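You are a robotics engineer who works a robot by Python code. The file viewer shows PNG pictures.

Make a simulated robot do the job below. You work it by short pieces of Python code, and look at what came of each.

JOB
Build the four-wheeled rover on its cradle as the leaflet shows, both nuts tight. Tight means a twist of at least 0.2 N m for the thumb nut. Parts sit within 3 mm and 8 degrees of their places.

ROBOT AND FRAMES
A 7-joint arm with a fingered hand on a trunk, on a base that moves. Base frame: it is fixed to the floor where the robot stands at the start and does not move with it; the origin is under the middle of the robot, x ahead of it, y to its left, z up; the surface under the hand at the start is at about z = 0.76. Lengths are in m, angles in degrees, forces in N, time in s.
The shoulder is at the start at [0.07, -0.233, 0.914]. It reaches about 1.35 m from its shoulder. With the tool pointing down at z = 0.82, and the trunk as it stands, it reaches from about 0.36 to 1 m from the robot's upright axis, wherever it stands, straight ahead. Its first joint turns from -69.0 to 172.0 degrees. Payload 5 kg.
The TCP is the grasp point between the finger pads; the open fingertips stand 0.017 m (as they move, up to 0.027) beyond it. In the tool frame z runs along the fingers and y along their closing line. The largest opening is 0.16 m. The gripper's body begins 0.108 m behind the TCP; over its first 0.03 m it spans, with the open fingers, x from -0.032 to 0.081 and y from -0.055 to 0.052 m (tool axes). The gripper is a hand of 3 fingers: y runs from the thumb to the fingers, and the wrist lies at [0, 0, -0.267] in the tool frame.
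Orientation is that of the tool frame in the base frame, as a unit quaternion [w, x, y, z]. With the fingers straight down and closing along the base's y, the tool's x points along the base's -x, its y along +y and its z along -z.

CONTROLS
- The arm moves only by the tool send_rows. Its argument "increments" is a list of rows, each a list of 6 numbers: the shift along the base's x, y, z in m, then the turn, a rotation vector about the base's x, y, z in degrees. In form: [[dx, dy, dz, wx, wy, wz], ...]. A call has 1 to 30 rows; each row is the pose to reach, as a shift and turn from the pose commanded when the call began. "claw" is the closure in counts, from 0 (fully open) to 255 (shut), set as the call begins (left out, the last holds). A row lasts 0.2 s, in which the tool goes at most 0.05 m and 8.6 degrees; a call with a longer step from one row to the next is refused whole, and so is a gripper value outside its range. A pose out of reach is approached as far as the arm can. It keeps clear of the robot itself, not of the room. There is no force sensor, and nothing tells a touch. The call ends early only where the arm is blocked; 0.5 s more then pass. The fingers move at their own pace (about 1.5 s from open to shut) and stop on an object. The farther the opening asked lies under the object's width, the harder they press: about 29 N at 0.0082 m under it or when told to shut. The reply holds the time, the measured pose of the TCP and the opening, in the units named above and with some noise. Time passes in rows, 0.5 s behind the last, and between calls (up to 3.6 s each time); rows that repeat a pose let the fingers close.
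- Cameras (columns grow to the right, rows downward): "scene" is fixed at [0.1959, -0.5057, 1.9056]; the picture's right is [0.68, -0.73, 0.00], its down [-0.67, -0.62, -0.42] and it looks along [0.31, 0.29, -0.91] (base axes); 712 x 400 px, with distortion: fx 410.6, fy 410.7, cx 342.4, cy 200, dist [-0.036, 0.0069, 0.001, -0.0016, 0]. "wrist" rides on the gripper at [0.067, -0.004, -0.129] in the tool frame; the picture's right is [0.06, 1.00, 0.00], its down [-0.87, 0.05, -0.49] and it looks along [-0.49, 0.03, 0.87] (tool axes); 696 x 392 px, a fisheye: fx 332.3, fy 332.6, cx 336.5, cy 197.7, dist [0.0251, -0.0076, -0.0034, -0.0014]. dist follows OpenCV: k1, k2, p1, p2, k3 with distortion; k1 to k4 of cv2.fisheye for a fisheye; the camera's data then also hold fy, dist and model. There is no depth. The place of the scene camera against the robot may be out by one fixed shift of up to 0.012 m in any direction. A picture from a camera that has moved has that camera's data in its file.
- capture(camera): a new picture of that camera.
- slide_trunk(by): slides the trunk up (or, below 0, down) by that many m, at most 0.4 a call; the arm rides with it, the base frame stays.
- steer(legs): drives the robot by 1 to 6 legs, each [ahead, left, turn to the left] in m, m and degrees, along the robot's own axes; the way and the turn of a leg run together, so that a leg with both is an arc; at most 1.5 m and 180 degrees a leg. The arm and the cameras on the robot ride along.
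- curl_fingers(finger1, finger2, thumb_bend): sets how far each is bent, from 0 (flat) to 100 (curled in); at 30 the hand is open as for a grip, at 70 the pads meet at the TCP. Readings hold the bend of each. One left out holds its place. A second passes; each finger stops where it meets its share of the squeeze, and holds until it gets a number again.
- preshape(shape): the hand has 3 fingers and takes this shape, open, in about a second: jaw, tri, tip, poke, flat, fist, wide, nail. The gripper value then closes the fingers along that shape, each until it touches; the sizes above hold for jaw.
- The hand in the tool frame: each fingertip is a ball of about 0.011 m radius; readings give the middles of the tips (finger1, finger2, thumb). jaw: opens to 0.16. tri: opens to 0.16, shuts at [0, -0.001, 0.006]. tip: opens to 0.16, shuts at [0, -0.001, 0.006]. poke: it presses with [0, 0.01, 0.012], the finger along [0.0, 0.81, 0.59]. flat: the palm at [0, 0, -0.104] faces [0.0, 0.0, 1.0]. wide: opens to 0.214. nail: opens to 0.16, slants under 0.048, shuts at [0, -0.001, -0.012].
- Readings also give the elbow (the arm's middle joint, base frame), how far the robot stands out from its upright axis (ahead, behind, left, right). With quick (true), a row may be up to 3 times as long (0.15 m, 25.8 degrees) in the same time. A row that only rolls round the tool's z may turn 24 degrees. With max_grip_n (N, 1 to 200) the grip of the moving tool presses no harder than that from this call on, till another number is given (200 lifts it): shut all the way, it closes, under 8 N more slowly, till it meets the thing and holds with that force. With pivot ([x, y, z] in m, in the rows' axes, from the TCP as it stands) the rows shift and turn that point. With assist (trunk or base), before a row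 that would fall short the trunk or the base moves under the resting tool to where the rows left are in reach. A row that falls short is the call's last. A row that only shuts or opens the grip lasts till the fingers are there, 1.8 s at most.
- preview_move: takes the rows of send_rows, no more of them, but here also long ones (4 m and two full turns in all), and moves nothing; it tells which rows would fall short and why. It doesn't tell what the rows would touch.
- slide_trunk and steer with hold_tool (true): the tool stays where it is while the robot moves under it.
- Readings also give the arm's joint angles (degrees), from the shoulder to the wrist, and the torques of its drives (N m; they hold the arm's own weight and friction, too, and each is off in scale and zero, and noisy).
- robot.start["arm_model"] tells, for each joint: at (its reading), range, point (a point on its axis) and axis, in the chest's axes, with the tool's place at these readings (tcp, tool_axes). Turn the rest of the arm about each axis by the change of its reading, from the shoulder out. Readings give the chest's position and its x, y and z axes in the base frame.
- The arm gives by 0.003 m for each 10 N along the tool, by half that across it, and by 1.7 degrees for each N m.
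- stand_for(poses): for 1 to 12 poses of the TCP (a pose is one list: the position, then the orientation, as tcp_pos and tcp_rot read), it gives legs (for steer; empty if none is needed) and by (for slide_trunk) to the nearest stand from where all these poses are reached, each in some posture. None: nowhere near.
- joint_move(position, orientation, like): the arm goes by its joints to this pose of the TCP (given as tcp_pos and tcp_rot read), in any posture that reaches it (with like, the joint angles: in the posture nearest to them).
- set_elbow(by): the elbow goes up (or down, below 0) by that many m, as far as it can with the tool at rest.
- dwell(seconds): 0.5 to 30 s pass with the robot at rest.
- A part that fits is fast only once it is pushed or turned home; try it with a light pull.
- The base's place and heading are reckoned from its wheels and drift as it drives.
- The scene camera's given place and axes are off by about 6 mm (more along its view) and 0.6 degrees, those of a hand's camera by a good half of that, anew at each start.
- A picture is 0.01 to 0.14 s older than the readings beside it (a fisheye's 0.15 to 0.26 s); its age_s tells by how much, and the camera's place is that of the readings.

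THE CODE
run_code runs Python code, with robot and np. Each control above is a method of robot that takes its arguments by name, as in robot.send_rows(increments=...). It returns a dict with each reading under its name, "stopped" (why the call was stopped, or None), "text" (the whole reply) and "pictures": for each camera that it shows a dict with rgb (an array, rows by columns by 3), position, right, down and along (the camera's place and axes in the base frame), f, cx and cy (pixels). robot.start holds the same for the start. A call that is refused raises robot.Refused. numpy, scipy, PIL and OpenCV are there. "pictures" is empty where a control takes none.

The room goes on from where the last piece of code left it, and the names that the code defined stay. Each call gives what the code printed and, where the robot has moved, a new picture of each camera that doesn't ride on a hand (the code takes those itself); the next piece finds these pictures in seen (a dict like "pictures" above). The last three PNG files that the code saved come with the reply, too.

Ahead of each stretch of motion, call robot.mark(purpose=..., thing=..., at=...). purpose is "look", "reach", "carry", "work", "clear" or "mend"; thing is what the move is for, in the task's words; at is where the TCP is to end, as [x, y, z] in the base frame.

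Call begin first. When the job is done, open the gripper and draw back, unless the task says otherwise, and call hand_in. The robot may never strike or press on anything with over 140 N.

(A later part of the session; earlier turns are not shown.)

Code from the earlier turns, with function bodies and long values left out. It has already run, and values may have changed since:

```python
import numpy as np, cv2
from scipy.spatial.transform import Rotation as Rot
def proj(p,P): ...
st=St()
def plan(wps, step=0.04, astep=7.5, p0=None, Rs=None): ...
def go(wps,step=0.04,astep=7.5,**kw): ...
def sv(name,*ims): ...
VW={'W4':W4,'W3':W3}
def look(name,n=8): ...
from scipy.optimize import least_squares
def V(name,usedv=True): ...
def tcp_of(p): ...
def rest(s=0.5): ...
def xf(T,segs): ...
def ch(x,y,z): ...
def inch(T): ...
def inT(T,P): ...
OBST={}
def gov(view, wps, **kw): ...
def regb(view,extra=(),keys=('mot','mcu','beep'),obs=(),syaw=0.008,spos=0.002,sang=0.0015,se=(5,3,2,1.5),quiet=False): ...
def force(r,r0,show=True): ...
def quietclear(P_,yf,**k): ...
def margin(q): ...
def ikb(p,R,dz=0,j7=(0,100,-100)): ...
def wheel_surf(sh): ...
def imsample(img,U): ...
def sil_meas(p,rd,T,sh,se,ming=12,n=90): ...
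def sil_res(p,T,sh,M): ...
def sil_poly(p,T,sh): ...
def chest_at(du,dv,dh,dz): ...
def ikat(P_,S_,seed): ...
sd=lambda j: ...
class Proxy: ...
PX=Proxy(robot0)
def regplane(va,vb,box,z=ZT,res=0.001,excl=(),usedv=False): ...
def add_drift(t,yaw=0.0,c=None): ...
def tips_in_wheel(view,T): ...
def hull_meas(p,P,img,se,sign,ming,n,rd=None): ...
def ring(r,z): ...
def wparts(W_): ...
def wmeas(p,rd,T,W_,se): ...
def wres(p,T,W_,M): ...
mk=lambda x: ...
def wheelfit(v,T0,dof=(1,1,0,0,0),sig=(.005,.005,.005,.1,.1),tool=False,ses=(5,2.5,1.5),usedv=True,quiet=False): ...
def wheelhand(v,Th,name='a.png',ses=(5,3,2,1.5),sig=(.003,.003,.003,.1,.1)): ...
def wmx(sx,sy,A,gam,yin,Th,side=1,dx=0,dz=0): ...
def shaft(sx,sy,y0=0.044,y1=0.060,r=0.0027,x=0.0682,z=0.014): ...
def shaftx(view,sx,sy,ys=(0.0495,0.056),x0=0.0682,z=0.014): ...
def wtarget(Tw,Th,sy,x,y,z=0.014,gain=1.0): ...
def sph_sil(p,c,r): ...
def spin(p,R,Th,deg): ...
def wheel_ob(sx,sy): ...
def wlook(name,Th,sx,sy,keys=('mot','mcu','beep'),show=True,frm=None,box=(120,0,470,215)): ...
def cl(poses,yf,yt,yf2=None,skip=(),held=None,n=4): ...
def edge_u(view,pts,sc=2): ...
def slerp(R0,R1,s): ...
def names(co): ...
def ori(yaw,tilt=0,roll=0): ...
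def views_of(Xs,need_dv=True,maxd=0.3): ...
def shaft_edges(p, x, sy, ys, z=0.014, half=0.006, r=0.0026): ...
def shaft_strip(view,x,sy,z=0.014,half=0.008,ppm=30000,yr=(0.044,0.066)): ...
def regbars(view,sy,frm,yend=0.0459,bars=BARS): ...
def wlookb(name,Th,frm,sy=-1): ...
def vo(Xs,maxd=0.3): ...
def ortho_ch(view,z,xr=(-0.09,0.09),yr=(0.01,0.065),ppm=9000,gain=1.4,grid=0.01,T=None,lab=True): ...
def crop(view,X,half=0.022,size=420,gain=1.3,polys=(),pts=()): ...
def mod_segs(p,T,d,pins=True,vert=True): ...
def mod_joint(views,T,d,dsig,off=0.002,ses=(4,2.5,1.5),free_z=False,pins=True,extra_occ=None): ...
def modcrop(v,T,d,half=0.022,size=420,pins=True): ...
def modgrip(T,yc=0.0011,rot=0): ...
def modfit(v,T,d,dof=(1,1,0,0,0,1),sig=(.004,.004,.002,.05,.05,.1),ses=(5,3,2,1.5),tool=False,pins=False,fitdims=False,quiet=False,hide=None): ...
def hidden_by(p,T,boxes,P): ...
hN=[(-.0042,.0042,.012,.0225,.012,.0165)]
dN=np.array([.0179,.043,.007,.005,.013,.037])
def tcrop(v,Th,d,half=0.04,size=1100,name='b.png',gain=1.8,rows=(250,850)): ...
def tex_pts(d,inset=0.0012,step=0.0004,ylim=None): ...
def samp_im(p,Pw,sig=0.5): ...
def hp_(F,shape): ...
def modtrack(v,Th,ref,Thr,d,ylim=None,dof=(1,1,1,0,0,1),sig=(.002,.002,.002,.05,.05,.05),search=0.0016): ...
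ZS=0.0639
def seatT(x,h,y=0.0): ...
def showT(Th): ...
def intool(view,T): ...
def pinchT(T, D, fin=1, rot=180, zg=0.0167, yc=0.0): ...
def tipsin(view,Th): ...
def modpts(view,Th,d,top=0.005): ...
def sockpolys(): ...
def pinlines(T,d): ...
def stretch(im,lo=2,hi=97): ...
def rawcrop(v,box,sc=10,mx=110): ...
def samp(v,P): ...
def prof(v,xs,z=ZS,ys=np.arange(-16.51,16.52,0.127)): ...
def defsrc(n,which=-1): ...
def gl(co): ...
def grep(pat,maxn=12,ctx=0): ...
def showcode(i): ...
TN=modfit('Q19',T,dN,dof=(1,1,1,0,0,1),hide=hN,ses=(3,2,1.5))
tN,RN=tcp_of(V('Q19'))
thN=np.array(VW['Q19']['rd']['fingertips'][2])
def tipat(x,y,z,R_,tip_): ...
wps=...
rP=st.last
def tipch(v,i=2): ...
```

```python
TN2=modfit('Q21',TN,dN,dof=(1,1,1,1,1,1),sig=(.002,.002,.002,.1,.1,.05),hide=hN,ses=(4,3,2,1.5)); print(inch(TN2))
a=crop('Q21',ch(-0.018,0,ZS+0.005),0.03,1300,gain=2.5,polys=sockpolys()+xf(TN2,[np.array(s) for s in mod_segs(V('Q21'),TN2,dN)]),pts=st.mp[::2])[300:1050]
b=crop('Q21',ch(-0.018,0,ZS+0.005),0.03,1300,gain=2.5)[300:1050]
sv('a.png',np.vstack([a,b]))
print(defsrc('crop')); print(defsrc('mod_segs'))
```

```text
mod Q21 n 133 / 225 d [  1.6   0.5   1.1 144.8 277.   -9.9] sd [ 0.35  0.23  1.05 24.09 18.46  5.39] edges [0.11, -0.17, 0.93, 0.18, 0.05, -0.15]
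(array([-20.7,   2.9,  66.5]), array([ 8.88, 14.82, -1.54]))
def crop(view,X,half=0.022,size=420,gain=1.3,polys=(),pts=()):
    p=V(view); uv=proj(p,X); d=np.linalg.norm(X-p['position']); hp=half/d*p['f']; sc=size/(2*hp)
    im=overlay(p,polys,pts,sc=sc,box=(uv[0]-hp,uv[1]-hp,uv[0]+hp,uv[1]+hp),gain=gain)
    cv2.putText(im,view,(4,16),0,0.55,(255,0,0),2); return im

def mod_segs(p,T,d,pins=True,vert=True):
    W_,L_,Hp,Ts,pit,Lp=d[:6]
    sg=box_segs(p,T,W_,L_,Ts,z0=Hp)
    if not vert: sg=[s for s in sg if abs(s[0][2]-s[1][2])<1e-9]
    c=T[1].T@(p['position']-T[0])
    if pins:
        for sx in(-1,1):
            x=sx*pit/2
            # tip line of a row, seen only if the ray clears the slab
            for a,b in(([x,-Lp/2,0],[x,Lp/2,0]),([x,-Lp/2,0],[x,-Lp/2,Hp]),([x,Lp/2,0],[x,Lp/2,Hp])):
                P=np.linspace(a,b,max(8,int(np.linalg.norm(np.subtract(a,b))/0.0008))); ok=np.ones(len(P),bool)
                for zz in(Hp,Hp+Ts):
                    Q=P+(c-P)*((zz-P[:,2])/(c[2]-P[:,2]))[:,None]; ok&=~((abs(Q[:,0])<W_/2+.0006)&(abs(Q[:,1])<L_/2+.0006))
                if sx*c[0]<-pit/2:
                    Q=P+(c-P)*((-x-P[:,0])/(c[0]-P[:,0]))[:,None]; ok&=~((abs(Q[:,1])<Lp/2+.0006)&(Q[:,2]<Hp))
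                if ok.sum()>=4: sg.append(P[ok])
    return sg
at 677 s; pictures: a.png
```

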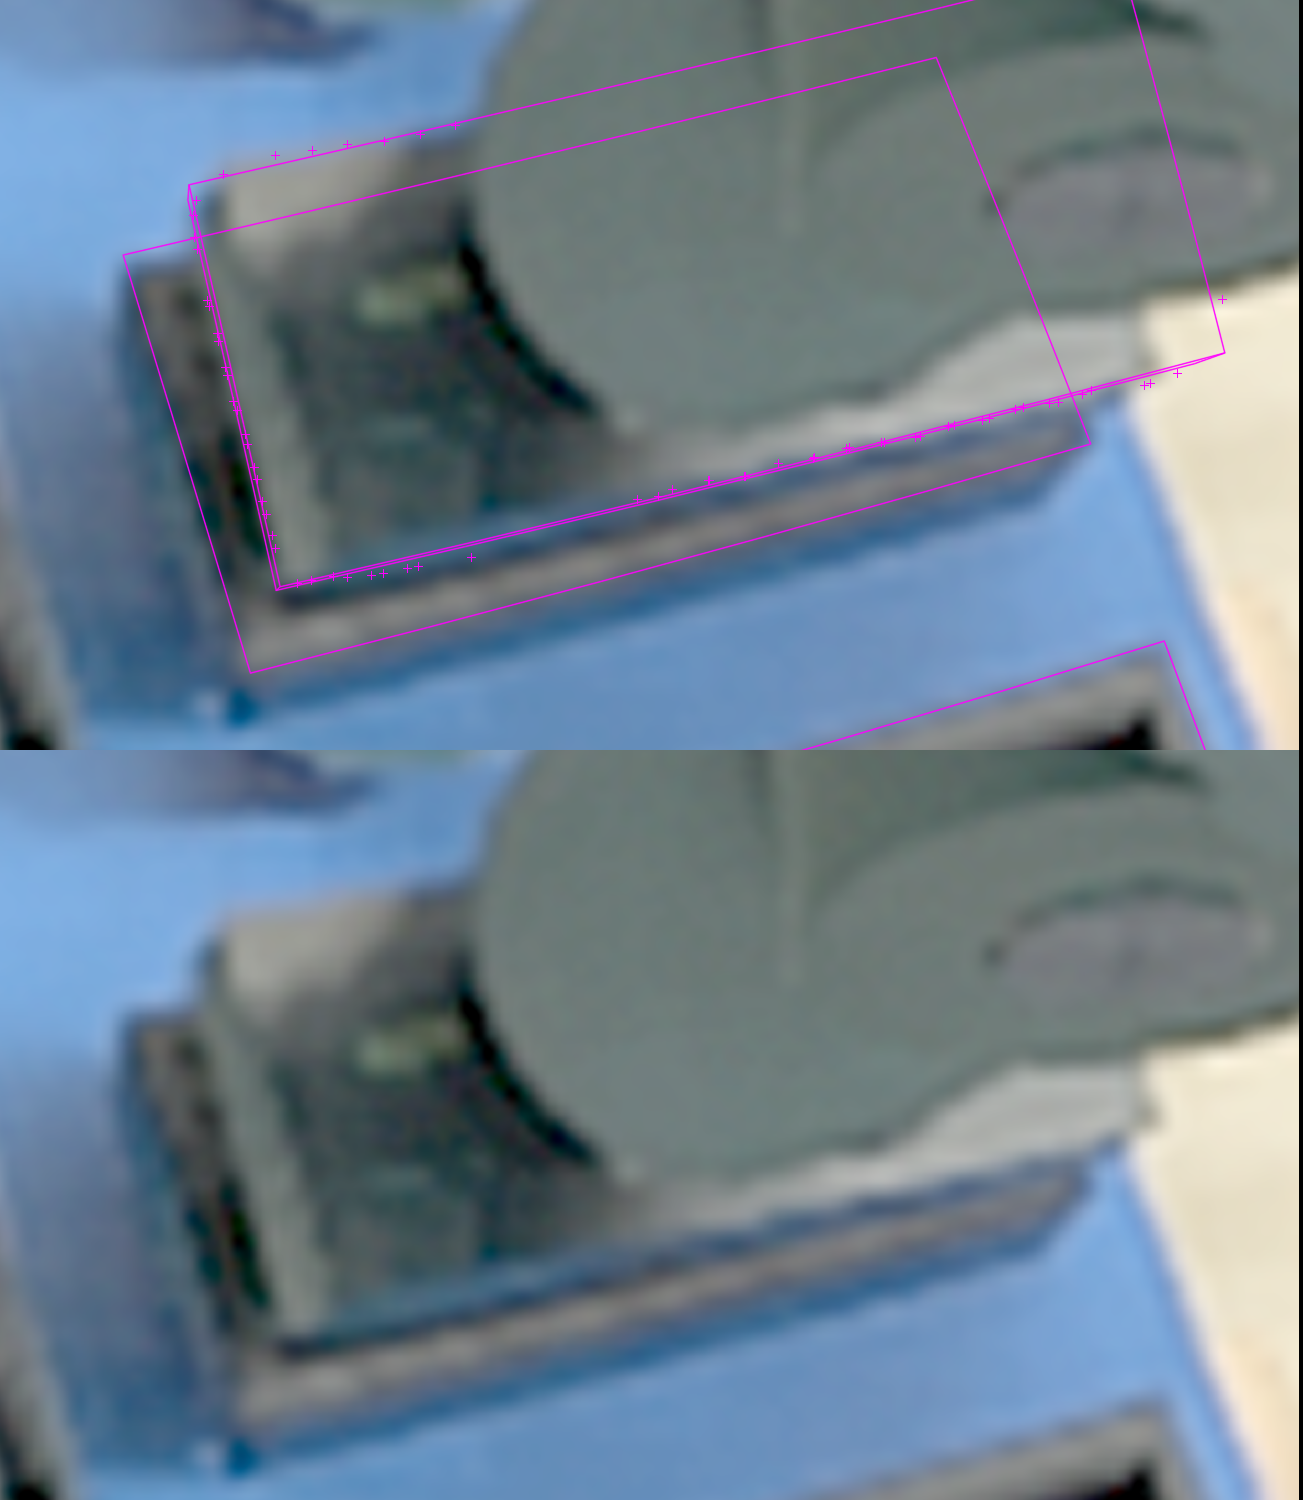

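```python
def cropxy(view,X,half,size,P):
    p=V(view); uv=proj(p,X); d=np.linalg.norm(X-p['position']); hp_x=half/d*p['f']; sc=size/(2*hp_x)
    return (uv+hp_x-proj(p,P).reshape(-1,2))*sc
X0=ch(-0.018,0,ZS+0.005)
q=cropxy('Q21',X0,0.03,1300,sockpolys()[0][:4])-[0,300]; print(q)
def pnpcrop(view,X,half,size,Pm,U,T0,offs,sig=(.003,.003,.003,.15,.15,.06),px=7,cz=np.array([0,0,.012])):
    sg=np.array(sig)
    def TT(e):
        Q=T0[1]@Rot.from_rotvec(e[3:]).as_matrix(); return (T0[0]+T0[1]@(cz+e[:3])-Q@cz,Q)
    def res(e): return np.r_[((cropxy(view,X,half,size,inT(TT(e),Pm))+offs-U)/px).ravel(),e/sg]
    s=least_squares(res,np.zeros(6),x_scale=sg); print(' resid',np.round(s.fun[:-6]*px),'sd',np.round(np.sqrt(np.diag(np.linalg.inv(s.jac.T@s.jac)))*1000,1)); return TT(s.x)
offs=np.array([123,255])-q[0]; print(offs)
Wn,Ln=0.00895,0.0215
Pm=np.array([[-Wn,-Ln,.012],[Wn,-Ln,.012],[Wn,Ln,.012],[-Wn,-Ln,.007],[Wn,-Ln,.007],[Wn,Ln,.007]])
U=np.array([[228,925],[328,1305],[1162,1112],[193,965],[280,1345],[1128,1145]])-[0,750]+[0,300]
TN2=pnpcrop('Q21',X0,0.03,1300,Pm,U,TN,offs); print(inch(TN2))
for s in(-1,1):
    for b_ in(-1,1): print('pin end',s,b_,inch((inT(TN2,np.array([[s*.0066,b_*.018,0]]))[0],np.eye(3)))[0])
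a=crop('Q21',X0,0.03,1300,gain=2.5,polys=sockpolys()+xf(TN2,[np.array(s) for s in mod_segs(V('Q21'),TN2,dN)]))[300:1050]
sv('a.png',a)
```

```text
[[ 124.66148859  256.57760657]
 [ 251.95309857  674.63162706]
 [1092.16883728  445.47650668]
 [ 937.74553123   59.00629416]]
[-1.66148859 -1.57760657]
 resid [-11.  -1.  -3.   6.   8.   3.  -3.  -3.  14.  -6.  -5.   2.] sd [ 0.5  0.4  1.4 23.3 34.3  9.3]
(array([-20.7,   1.4,  60.6]), array([-6.82,  5.77, -0.81]))
pin end -1 -1 [-27.3 -16.3  63.4]
pin end -1 1 [-27.2  19.4  59.2]
pin end 1 -1 [-14.2 -16.5  62.1]
pin end 1 1 [-14.1  19.2  57.8]
at 677 s; pictures: a.png
```

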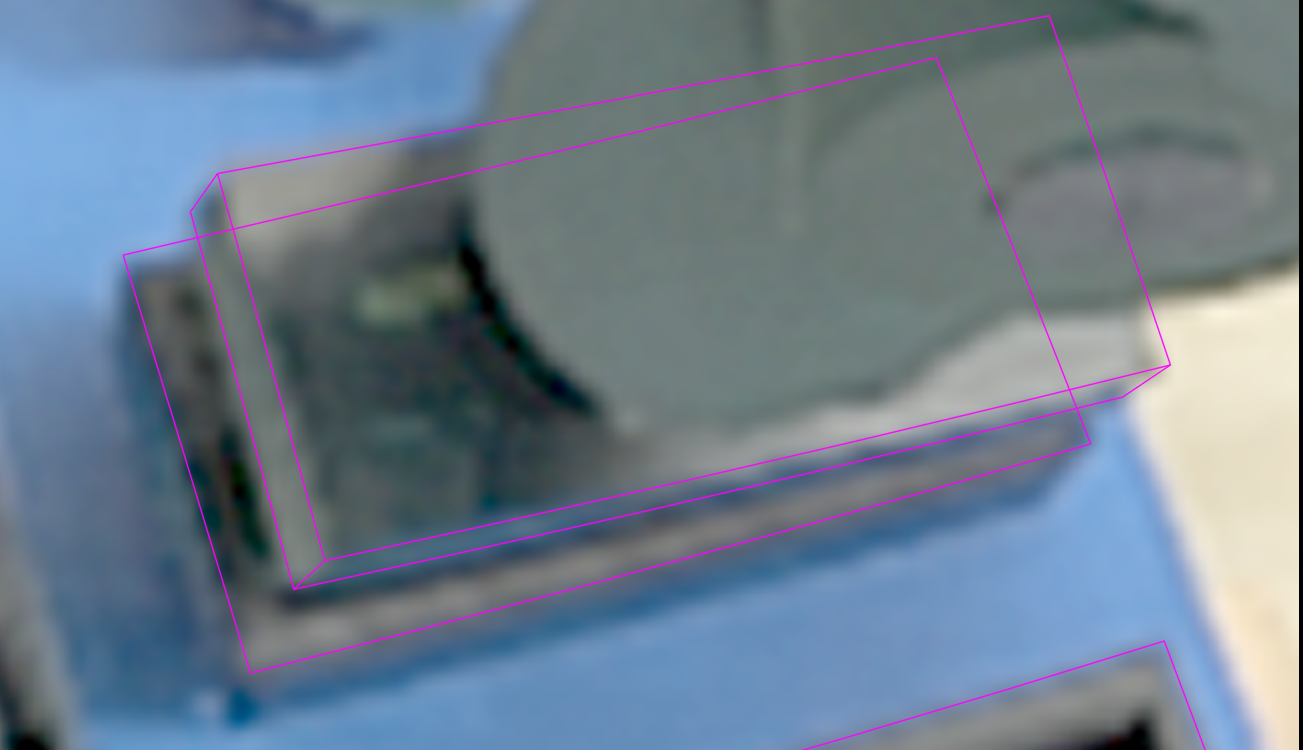

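```python
look('Q21b',n=16); st.dv['Q21b']=st.dv['Q21']; st.rx['Q21b']=st.rx['Q21']
sv('a.png',np.vstack([crop(v,X0,0.03,1300,gain=2.5)[300:1050] for v in('Q21','Q21b')]))
# earlier top views of the empty MCU socket
ks=[k for k in VW if k in st.dv]
print(ks[-80:])
```

```text
['M21', 'M22', 'M23', 'M24', 'M25', 'M26', 'M27', 'M28', 'M29', 'M30', 'M31', 'M32', 'M33', 'M34', 'M35', 'M36', 'M37', 'M38', 'N3', 'N4', 'N5', 'N6', 'N7', 'N8', 'N9', 'N10', 'N11', 'N12', 'N13', 'N14', 'N15', 'N16', 'N17', 'N18', 'N19', 'N20', 'N21', 'N22', 'P0', 'WC1', 'WC2', 'WC3', 'WC4', 'WC5', 'WC6', 'WC7', 'WC8', 'WC9', 'WC10', 'WC11', 'WC12', 'WC13', 'WC14', 'WC15', 'WA1', 'WA2', 'WA3', 'WA4', 'WA5', 'WA6', 'WB1', 'WB2', 'WB3', 'WB4', 'WD6', 'WD7', 'WD6c', 'WD8', 'WD9', 'WD10', 'Q5b', 'Q15', 'Q16', 'Q17', 'Q17b', 'Q18', 'Q19', 'Q20', 'Q21', 'Q21b']
at 677 s; pictures: a.png
```

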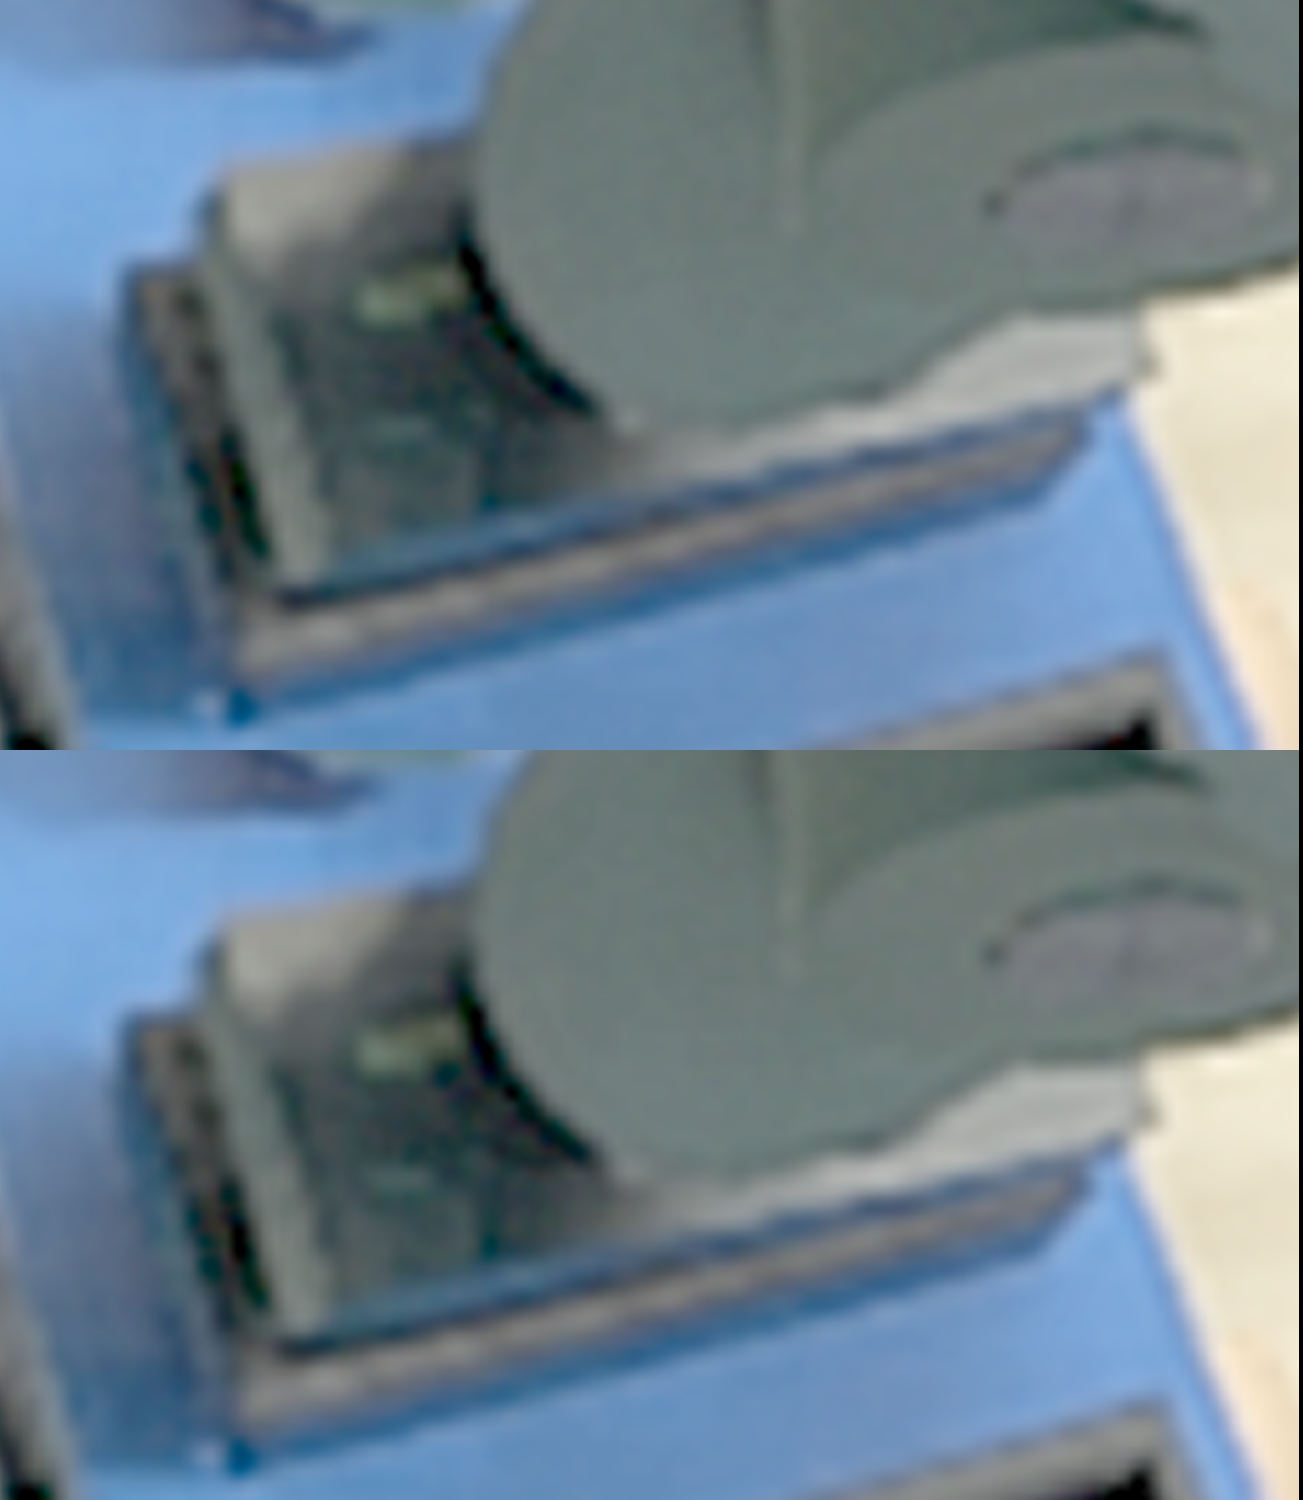

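```python
Xc=ch(-0.0199,0,ZS); L_=[]
for k in st.dv:
    if k not in VW or k.startswith('Q1') or k.startswith('Q2'): continue
    try:
        p=V(k); d_=p['position']-Xc; uv=proj(p,Xc)
        if not(30<uv[0]<660 and 30<uv[1]<360): continue
        if VW[k]['rd']['clock']<getattr(st,'t_board',300): continue
        L_.append((np.linalg.norm(d_),np.degrees(np.arccos(d_[2]/np.linalg.norm(d_))),k,VW[k]['rd']['clock']))
    except Exception as e: pass
L_.sort()
print([(k,round(a*1000),round(b),t) for a,b,k,t in L_])
```

```text
[('K8', 137, 21, 307.4), ('WC14', 151, 48, 556.3), ('WC13', 151, 48, 555.4), ('WC15', 152, 49, 557.6), ('N18', 152, 13, 509.2), ('N19', 153, 14, 510.4), ('M28', 154, 19, 412.1), ('M29', 154, 20, 416.8), ('K5', 155, 18, 302.0), ('M24', 156, 15, 402.0), ('K4', 157, 18, 300.9), ('N20', 158, 16, 512.7), ('N5', 162, 26, 456.0), ('N21', 163, 20, 514.0), ('M37', 163, 21, 435.2), ('M25', 164, 23, 403.1), ('N6', 165, 22, 457.1), ('N22', 166, 23, 515.7), ('M38', 168, 19, 436.2), ('Q5b', 170, 23, 649.9), ('N4', 170, 25, 454.3), ('N8', 173, 18, 463.2), ('N7', 175, 21, 460.8), ('M10', 177, 30, 364.3), ('N17', 177, 28, 504.4), ('M7', 177, 31, 341.5), ('M27', 178, 34, 409.3), ('M12', 178, 31, 380.0), ('M8', 178, 31, 344.1), ('N15', 178, 28, 492.4), ('N12', 179, 22, 479.0), ('N16', 179, 22, 496.6), ('M9', 179, 31, 354.0), ('N10', 180, 22, 470.2), ('M5', 181, 31, 334.0), ('N14', 181, 22, 487.5), ('N13', 182, 28, 483.4), ('N11', 183, 28, 474.4), ('N9', 184, 28, 465.8), ('N3', 192, 23, 452.9), ('M11', 192, 38, 368.4), ('M4', 196, 37, 330.4), ('M2', 200, 41, 325.1), ('M1', 201, 40, 324.2), ('M3', 202, 40, 326.5), ('M0', 203, 39, 323.3), ('L4', 206, 39, 322.0), ('M6', 207, 42, 337.9), ('M26', 208, 39, 406.2), ('P0', 218, 18, 518.2), ('P2', 258, 98, 524.7)]
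at 677 s; pictures: none, as the robot has not moved
```

```python
ims=[ortho_ch(k,ZS,xr=(-0.034,0.036),yr=(-0.025,0.025),ppm=9000,gain=2.2,grid=0.01) for k in('N18','N20','M28','Q5b','N21','P0')]
print([i.shape for i in ims])
sv('a.png',np.vstack([np.hstack(ims[i:i+2]) for i in(0,2,4)]))
```

```text
[(450, 630, 3), (450, 630, 3), (450, 630, 3), (450, 630, 3), (450, 630, 3), (450, 630, 3)]
at 677 s; pictures: a.png
```

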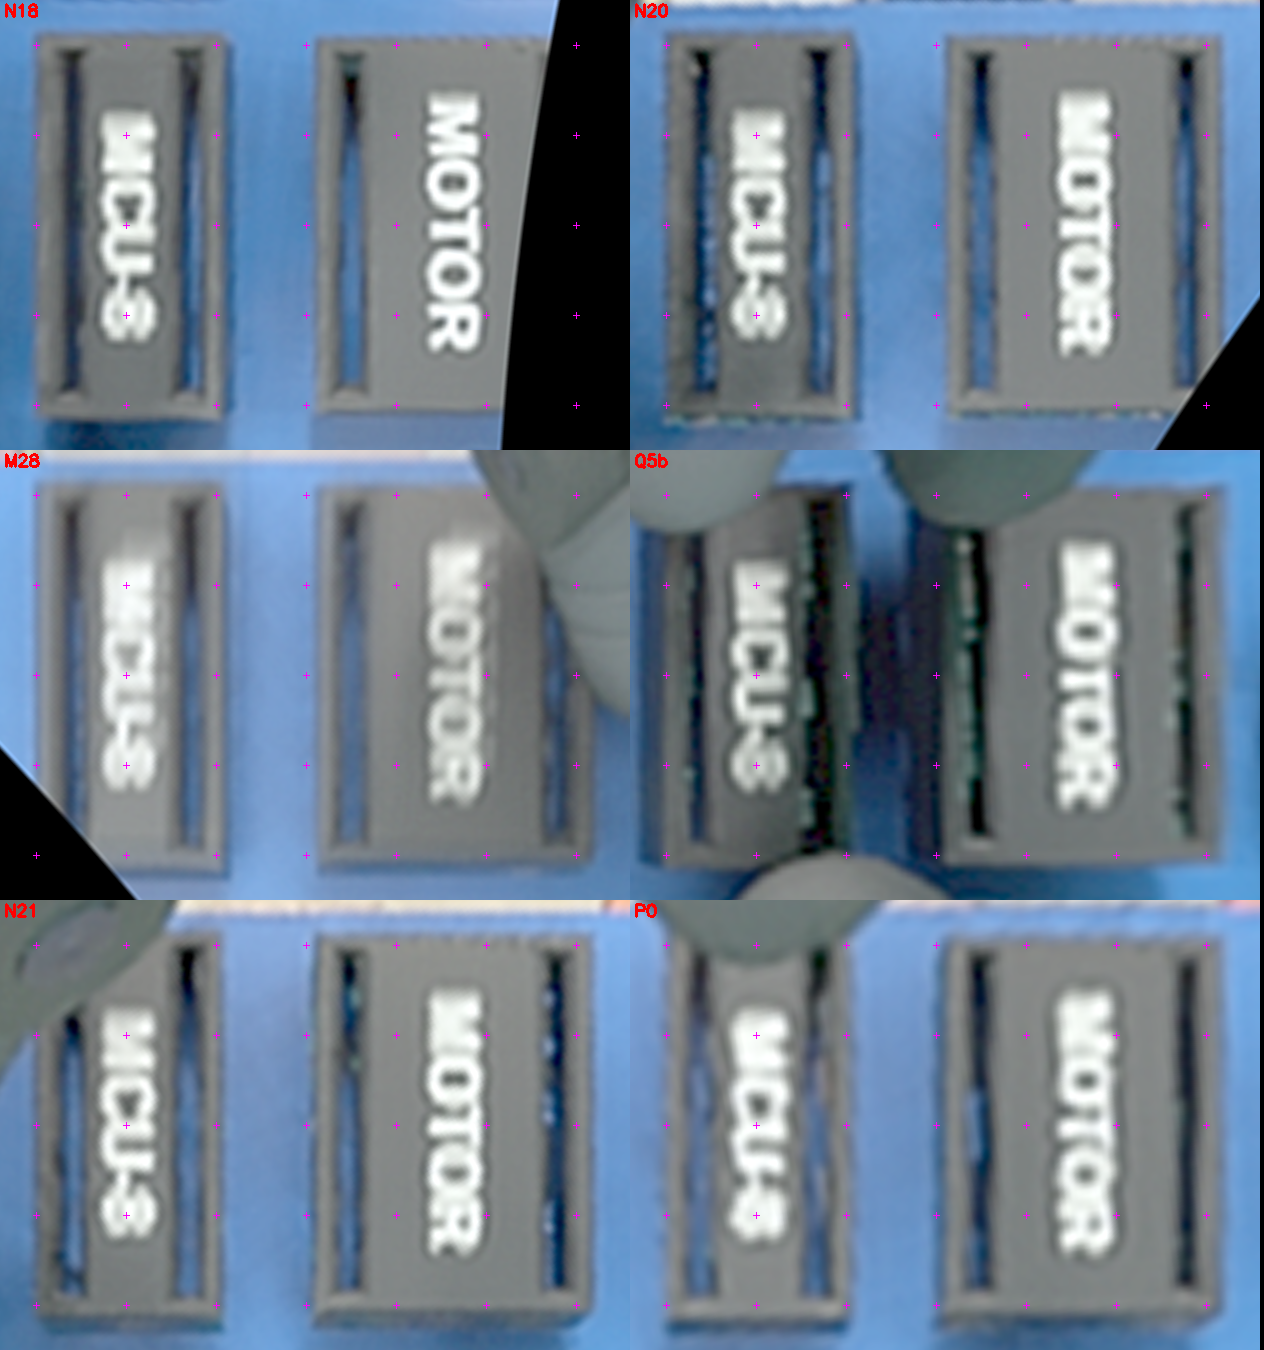

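```python
r=go([(st.p+st.CH[1]@[-0.0006,-0.0015,-0.004],None,0.0016)]); rest(); look('Q22',n=12); force(st.last,rP)
regb('Q22',[OBST['nano']],keys=('mot','mcu','beep'),x0=st.rx['Q21']); tipch('Q22')
sv('a.png',np.vstack([crop(v,X0,0.03,1300,gain=2.5)[300:1050] for v in('Q21','Q22')]))
```

```text
t 678.1 tcp [0.3317, -0.0837, 0.892] err mm [3.  0.8 3.8] deg [ 1.1 -0.1  0.2] gap 0.0691 stopped None
  F(chassis axes) [  1.5  -1.7 -12. ] resid [ 0.07  0.84 -0.06  0.31  0.04 -0.04  0.01]
 regb Q22 n 296 / 347 med 0.27 dv [-0.8 -0.4 -2.1] [ 0.13 -0.27 -0.01 -0.25]
  tip 2 in chassis [-20.    0.2  84.5] [-0.0001, -0.0437, 0.0044]
Traceback (most recent call last):
  File "code414", line 3, in <module>
    sv('a.png',np.vstack([crop(v,X0,0.03,1300,gain=2.5)[300:1050] for v in('Q21','Q22')]))
               ~~~~~~~~~^^^^^^^^^^^^^^^^^^^^^^^^^^^^^^^^^^^^^^^^^^^^^^^^^^^^^^^^^^^^^^^^^
ValueError: all the input array dimensions except for the concatenation axis must match exactly, but along dimension 1, the array at index 0 has size 1299 and the array at index 1 has size 1300
at 679 s; pictures: scene
```

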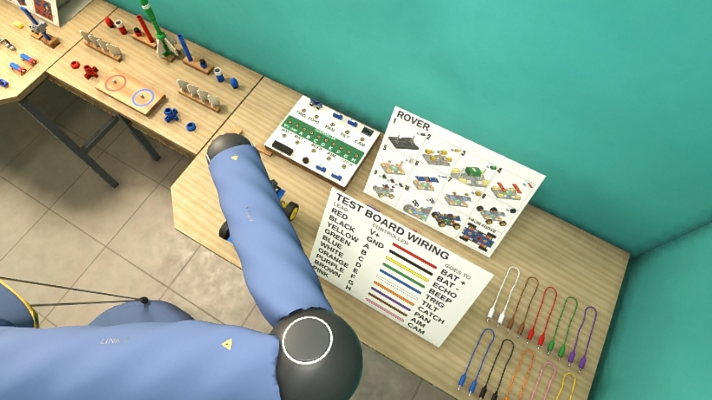

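```python
def vstk(ims):
    w_=min(i.shape[1] for i in ims); return np.vstack([i[:,:w_] for i in ims])
def hstk(ims):
    h_=min(i.shape[0] for i in ims); return np.hstack([i[:h_] for i in ims])
sv('a.png',vstk([crop(v,X0,0.03,1300,gain=2.5)[300:1050] for v in('Q21','Q22')]))
```

```text
at 679 s; pictures: a.png
```

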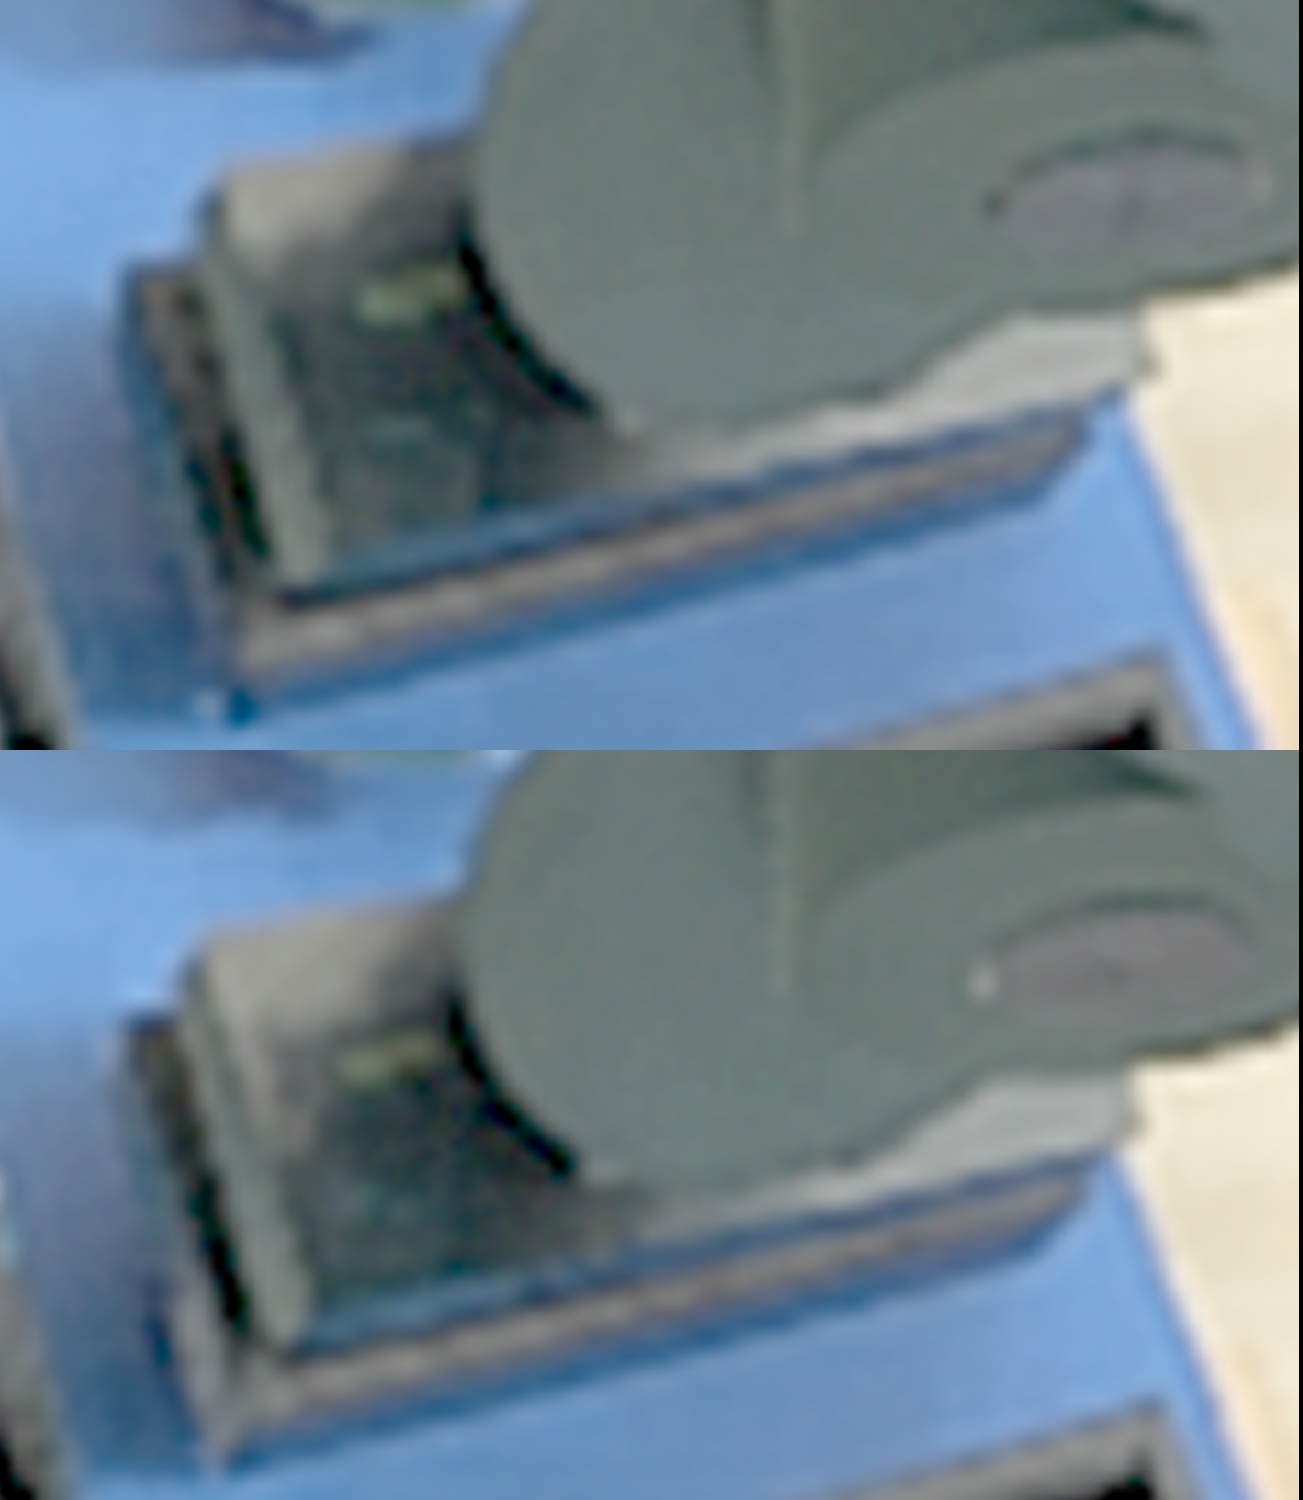

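```python
U=np.array([[208,940],[315,1312],[1145,1122],[178,985],[272,1352],[1118,1150]])-[0,750]+[0,300]
TN3=pnpcrop('Q22',X0,0.03,1300,Pm,U,TN,offs); print(inch(TN3))
def pinends(T,d,L=0.018):
    print([inch((inT(T,np.array([[s*d[4]/2,b_*L,0]]))[0],np.eye(3)))[0].tolist() for s in(-1,1) for b_ in(-1,1)])
pinends(TN3,dN)
Tseat=seatT(-0.0196,-0.007,0.0003)
sv('a.png',vstk([crop('Q22',X0,0.03,1300,gain=2.5,polys=xf(T_,[np.array(s) for s in mod_segs(V('Q22'),T_,dN,pins=False)]))[300:1050] for T_ in(TN3,Tseat)]))
```

```text
resid [-8. -1. -4.  5. 11. -3. -2. -4. 11. -2. -7.  6.] sd [ 0.5  0.4  1.4 23.6 33.9  9.6]
(array([-20.4,   1.2,  59.1]), array([-5.64,  3.02, -0.47]))
[[-26.9, -16.6, 61.2], [-26.8, 19.2, 57.7], [-14.0, -16.7, 60.5], [-13.8, 19.1, 57.0]]
at 679 s; pictures: a.png
```

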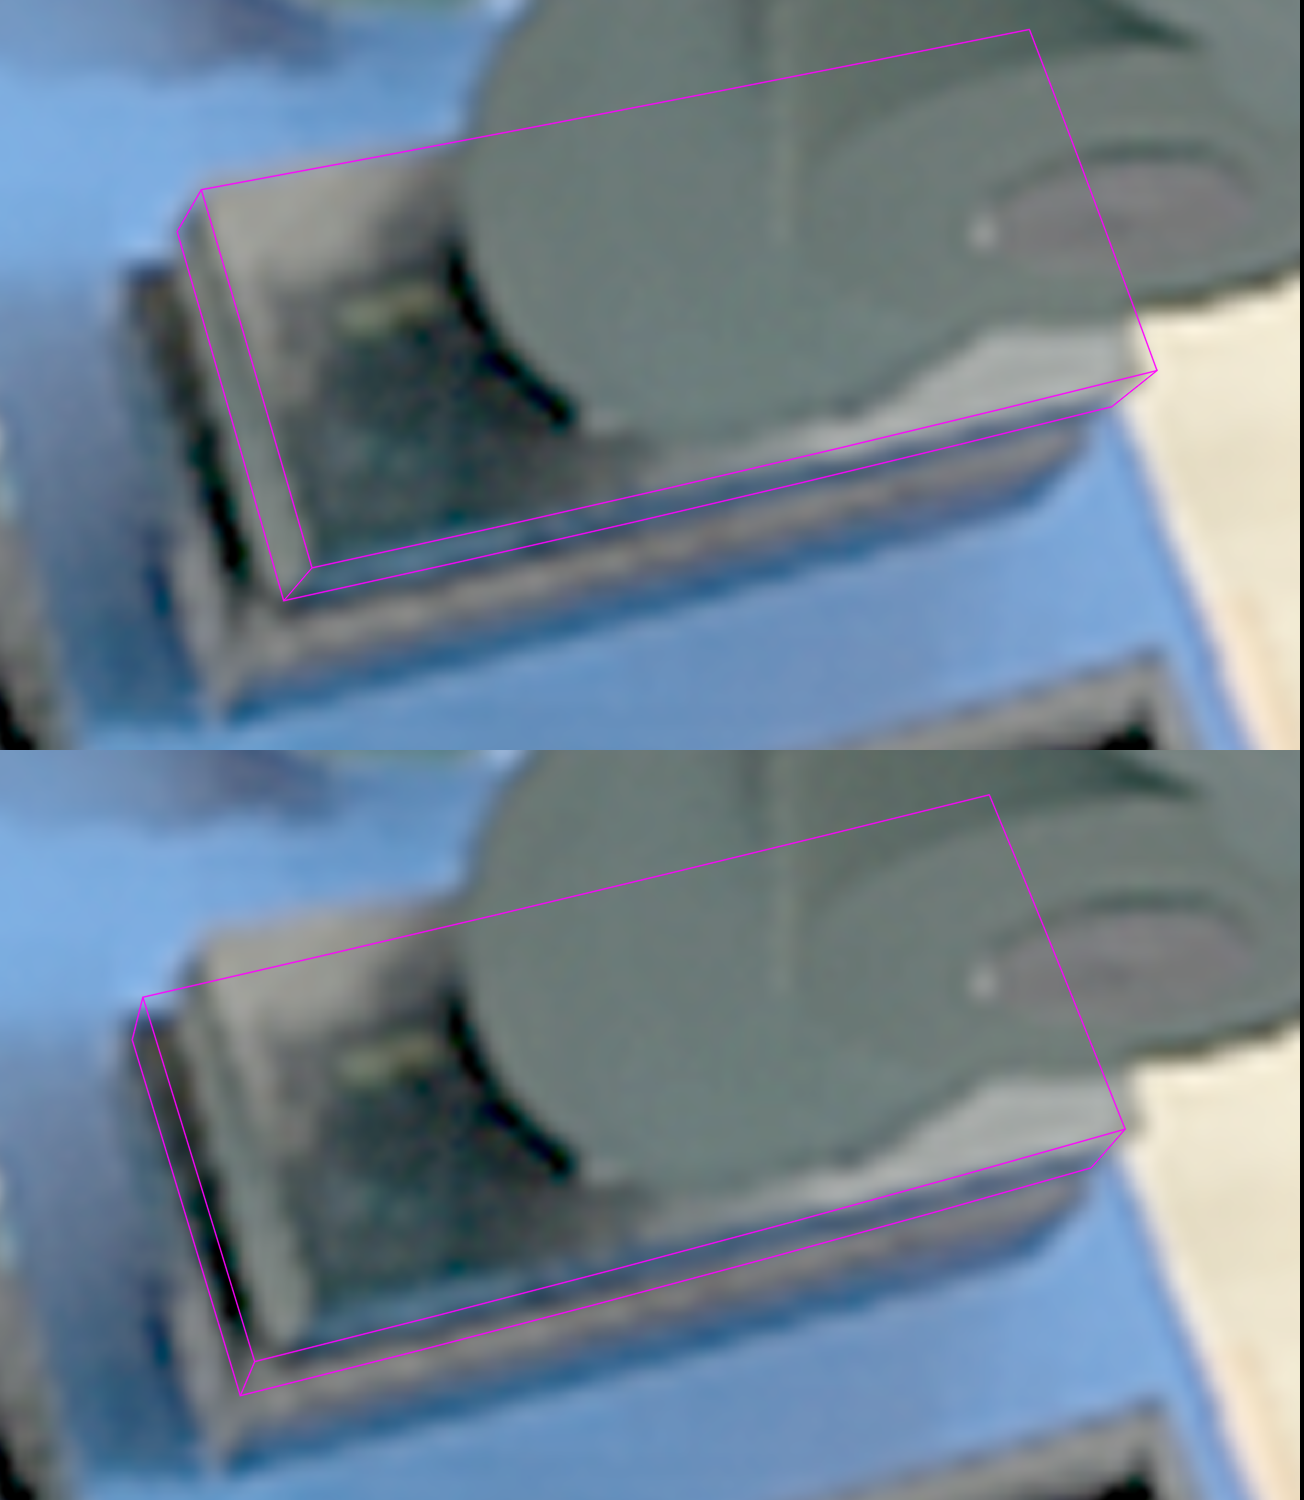

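```python
r=go([(st.p+st.CH[1]@[0.0,-0.002,-0.0045],None,0.0017)]); rest(); look('Q23',n=12); force(st.last,rP)
regb('Q23',[OBST['nano']],keys=('mot','mcu','beep'),x0=st.rx['Q22']); tipch('Q23')
sv('a.png',vstk([crop('Q22',X0,0.03,1300,gain=2.5)[300:1050],crop('Q23',X0,0.03,1300,gain=2.5,polys=xf(Tseat,[np.array(s) for s in mod_segs(V('Q23'),Tseat,dN,pins=False)]))[300:1050]]))
```

```text
t 679.4 tcp [0.3312, -0.0848, 0.8884] err mm [2.1 1.7 4.7] deg [ 1.1 -0.2  0.3] gap 0.0691 stopped None
  F(chassis axes) [  3.2  -2.  -15.9] resid [-0.5   0.98  0.24  0.34  0.03 -0.05  0.07]
 regb Q23 n 297 / 345 med 0.26 dv [-0.6 -0.6 -1.6] [ 0.15 -0.26 -0.01 -0.28]
  tip 2 in chassis [-20.2  -0.7  81.9] [-0.0001, -0.0437, 0.0044]
at 680 s; pictures: scene, a.png
```

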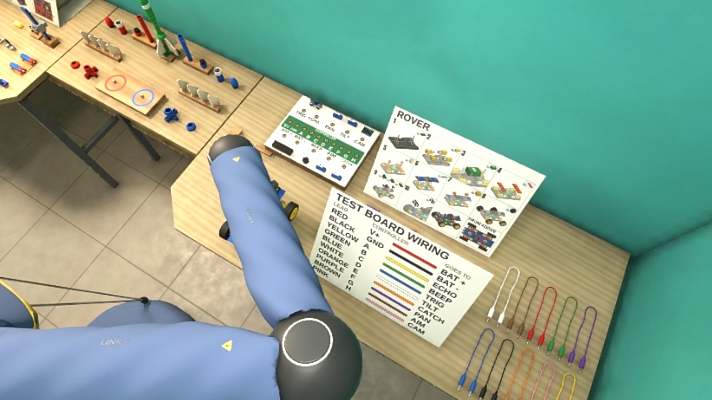

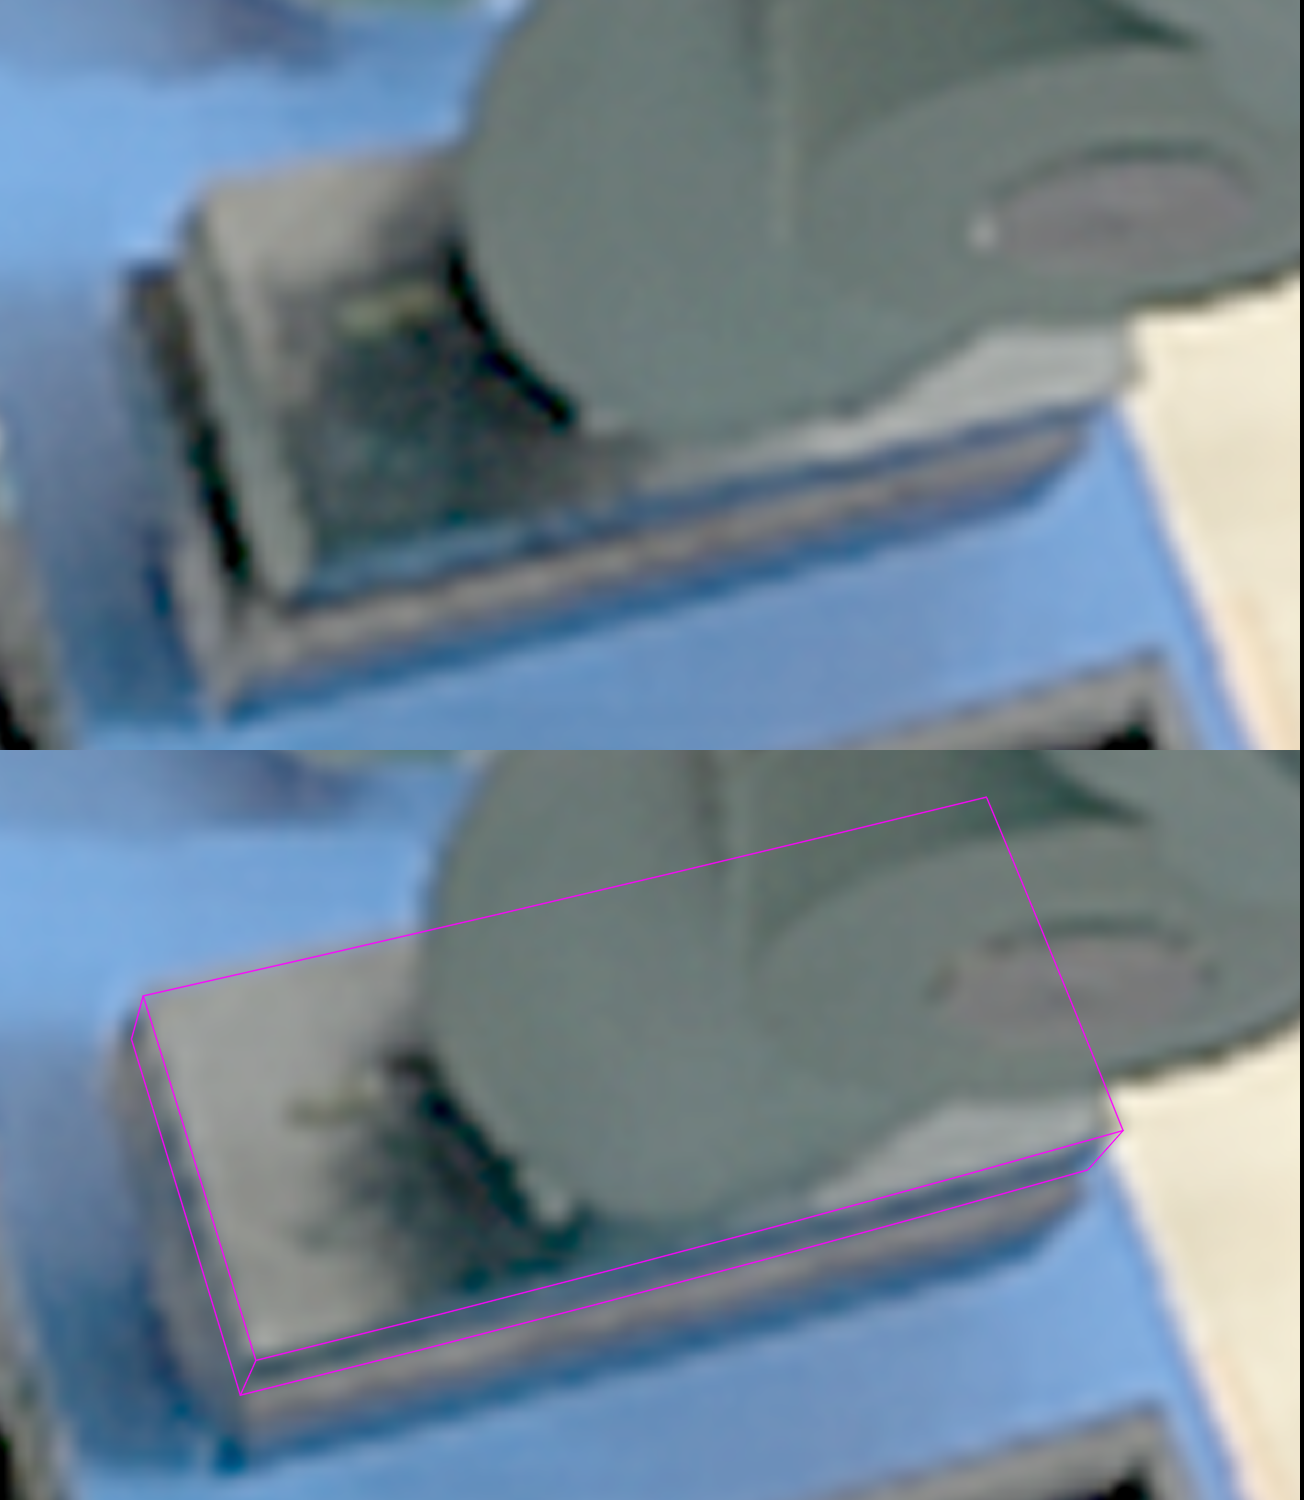

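```python
r=go([(st.p+st.CH[1]@[0.0,0.0005,-0.0025],None,0.0013)]); look('Q24',n=8); force(st.last,rP)
regb('Q24',[OBST['nano']],keys=('mot','mcu','beep'),x0=st.rx['Q23']); tipch('Q24')
sv('a.png',vstk([crop(v,X0,0.03,1300,gain=2.5,polys=xf(Tseat,[np.array(s) for s in mod_segs(V(v),Tseat,dN,pins=False)]))[300:1050] for v in('Q23','Q24')]))
```

```text
t 680.6 tcp [0.3321, -0.0835, 0.8889] err mm [3.1 2.5 7.7] deg [ 1.7 -0.1  0.3] gap 0.0684 stopped None
  F(chassis axes) [  3.1  -2.7 -21.1] resid [-0.78  0.21  0.39  0.11 -0.01 -0.02  0.11]
 regb Q24 n 298 / 345 med 0.24 dv [-1.6 -1.  -1.6] [ 0.15 -0.24 -0.   -0.14]
  tip 2 in chassis [-20.8  -0.4  82.2] [-0.0008, -0.0434, 0.0039]
at 681 s; pictures: scene, a.png
```

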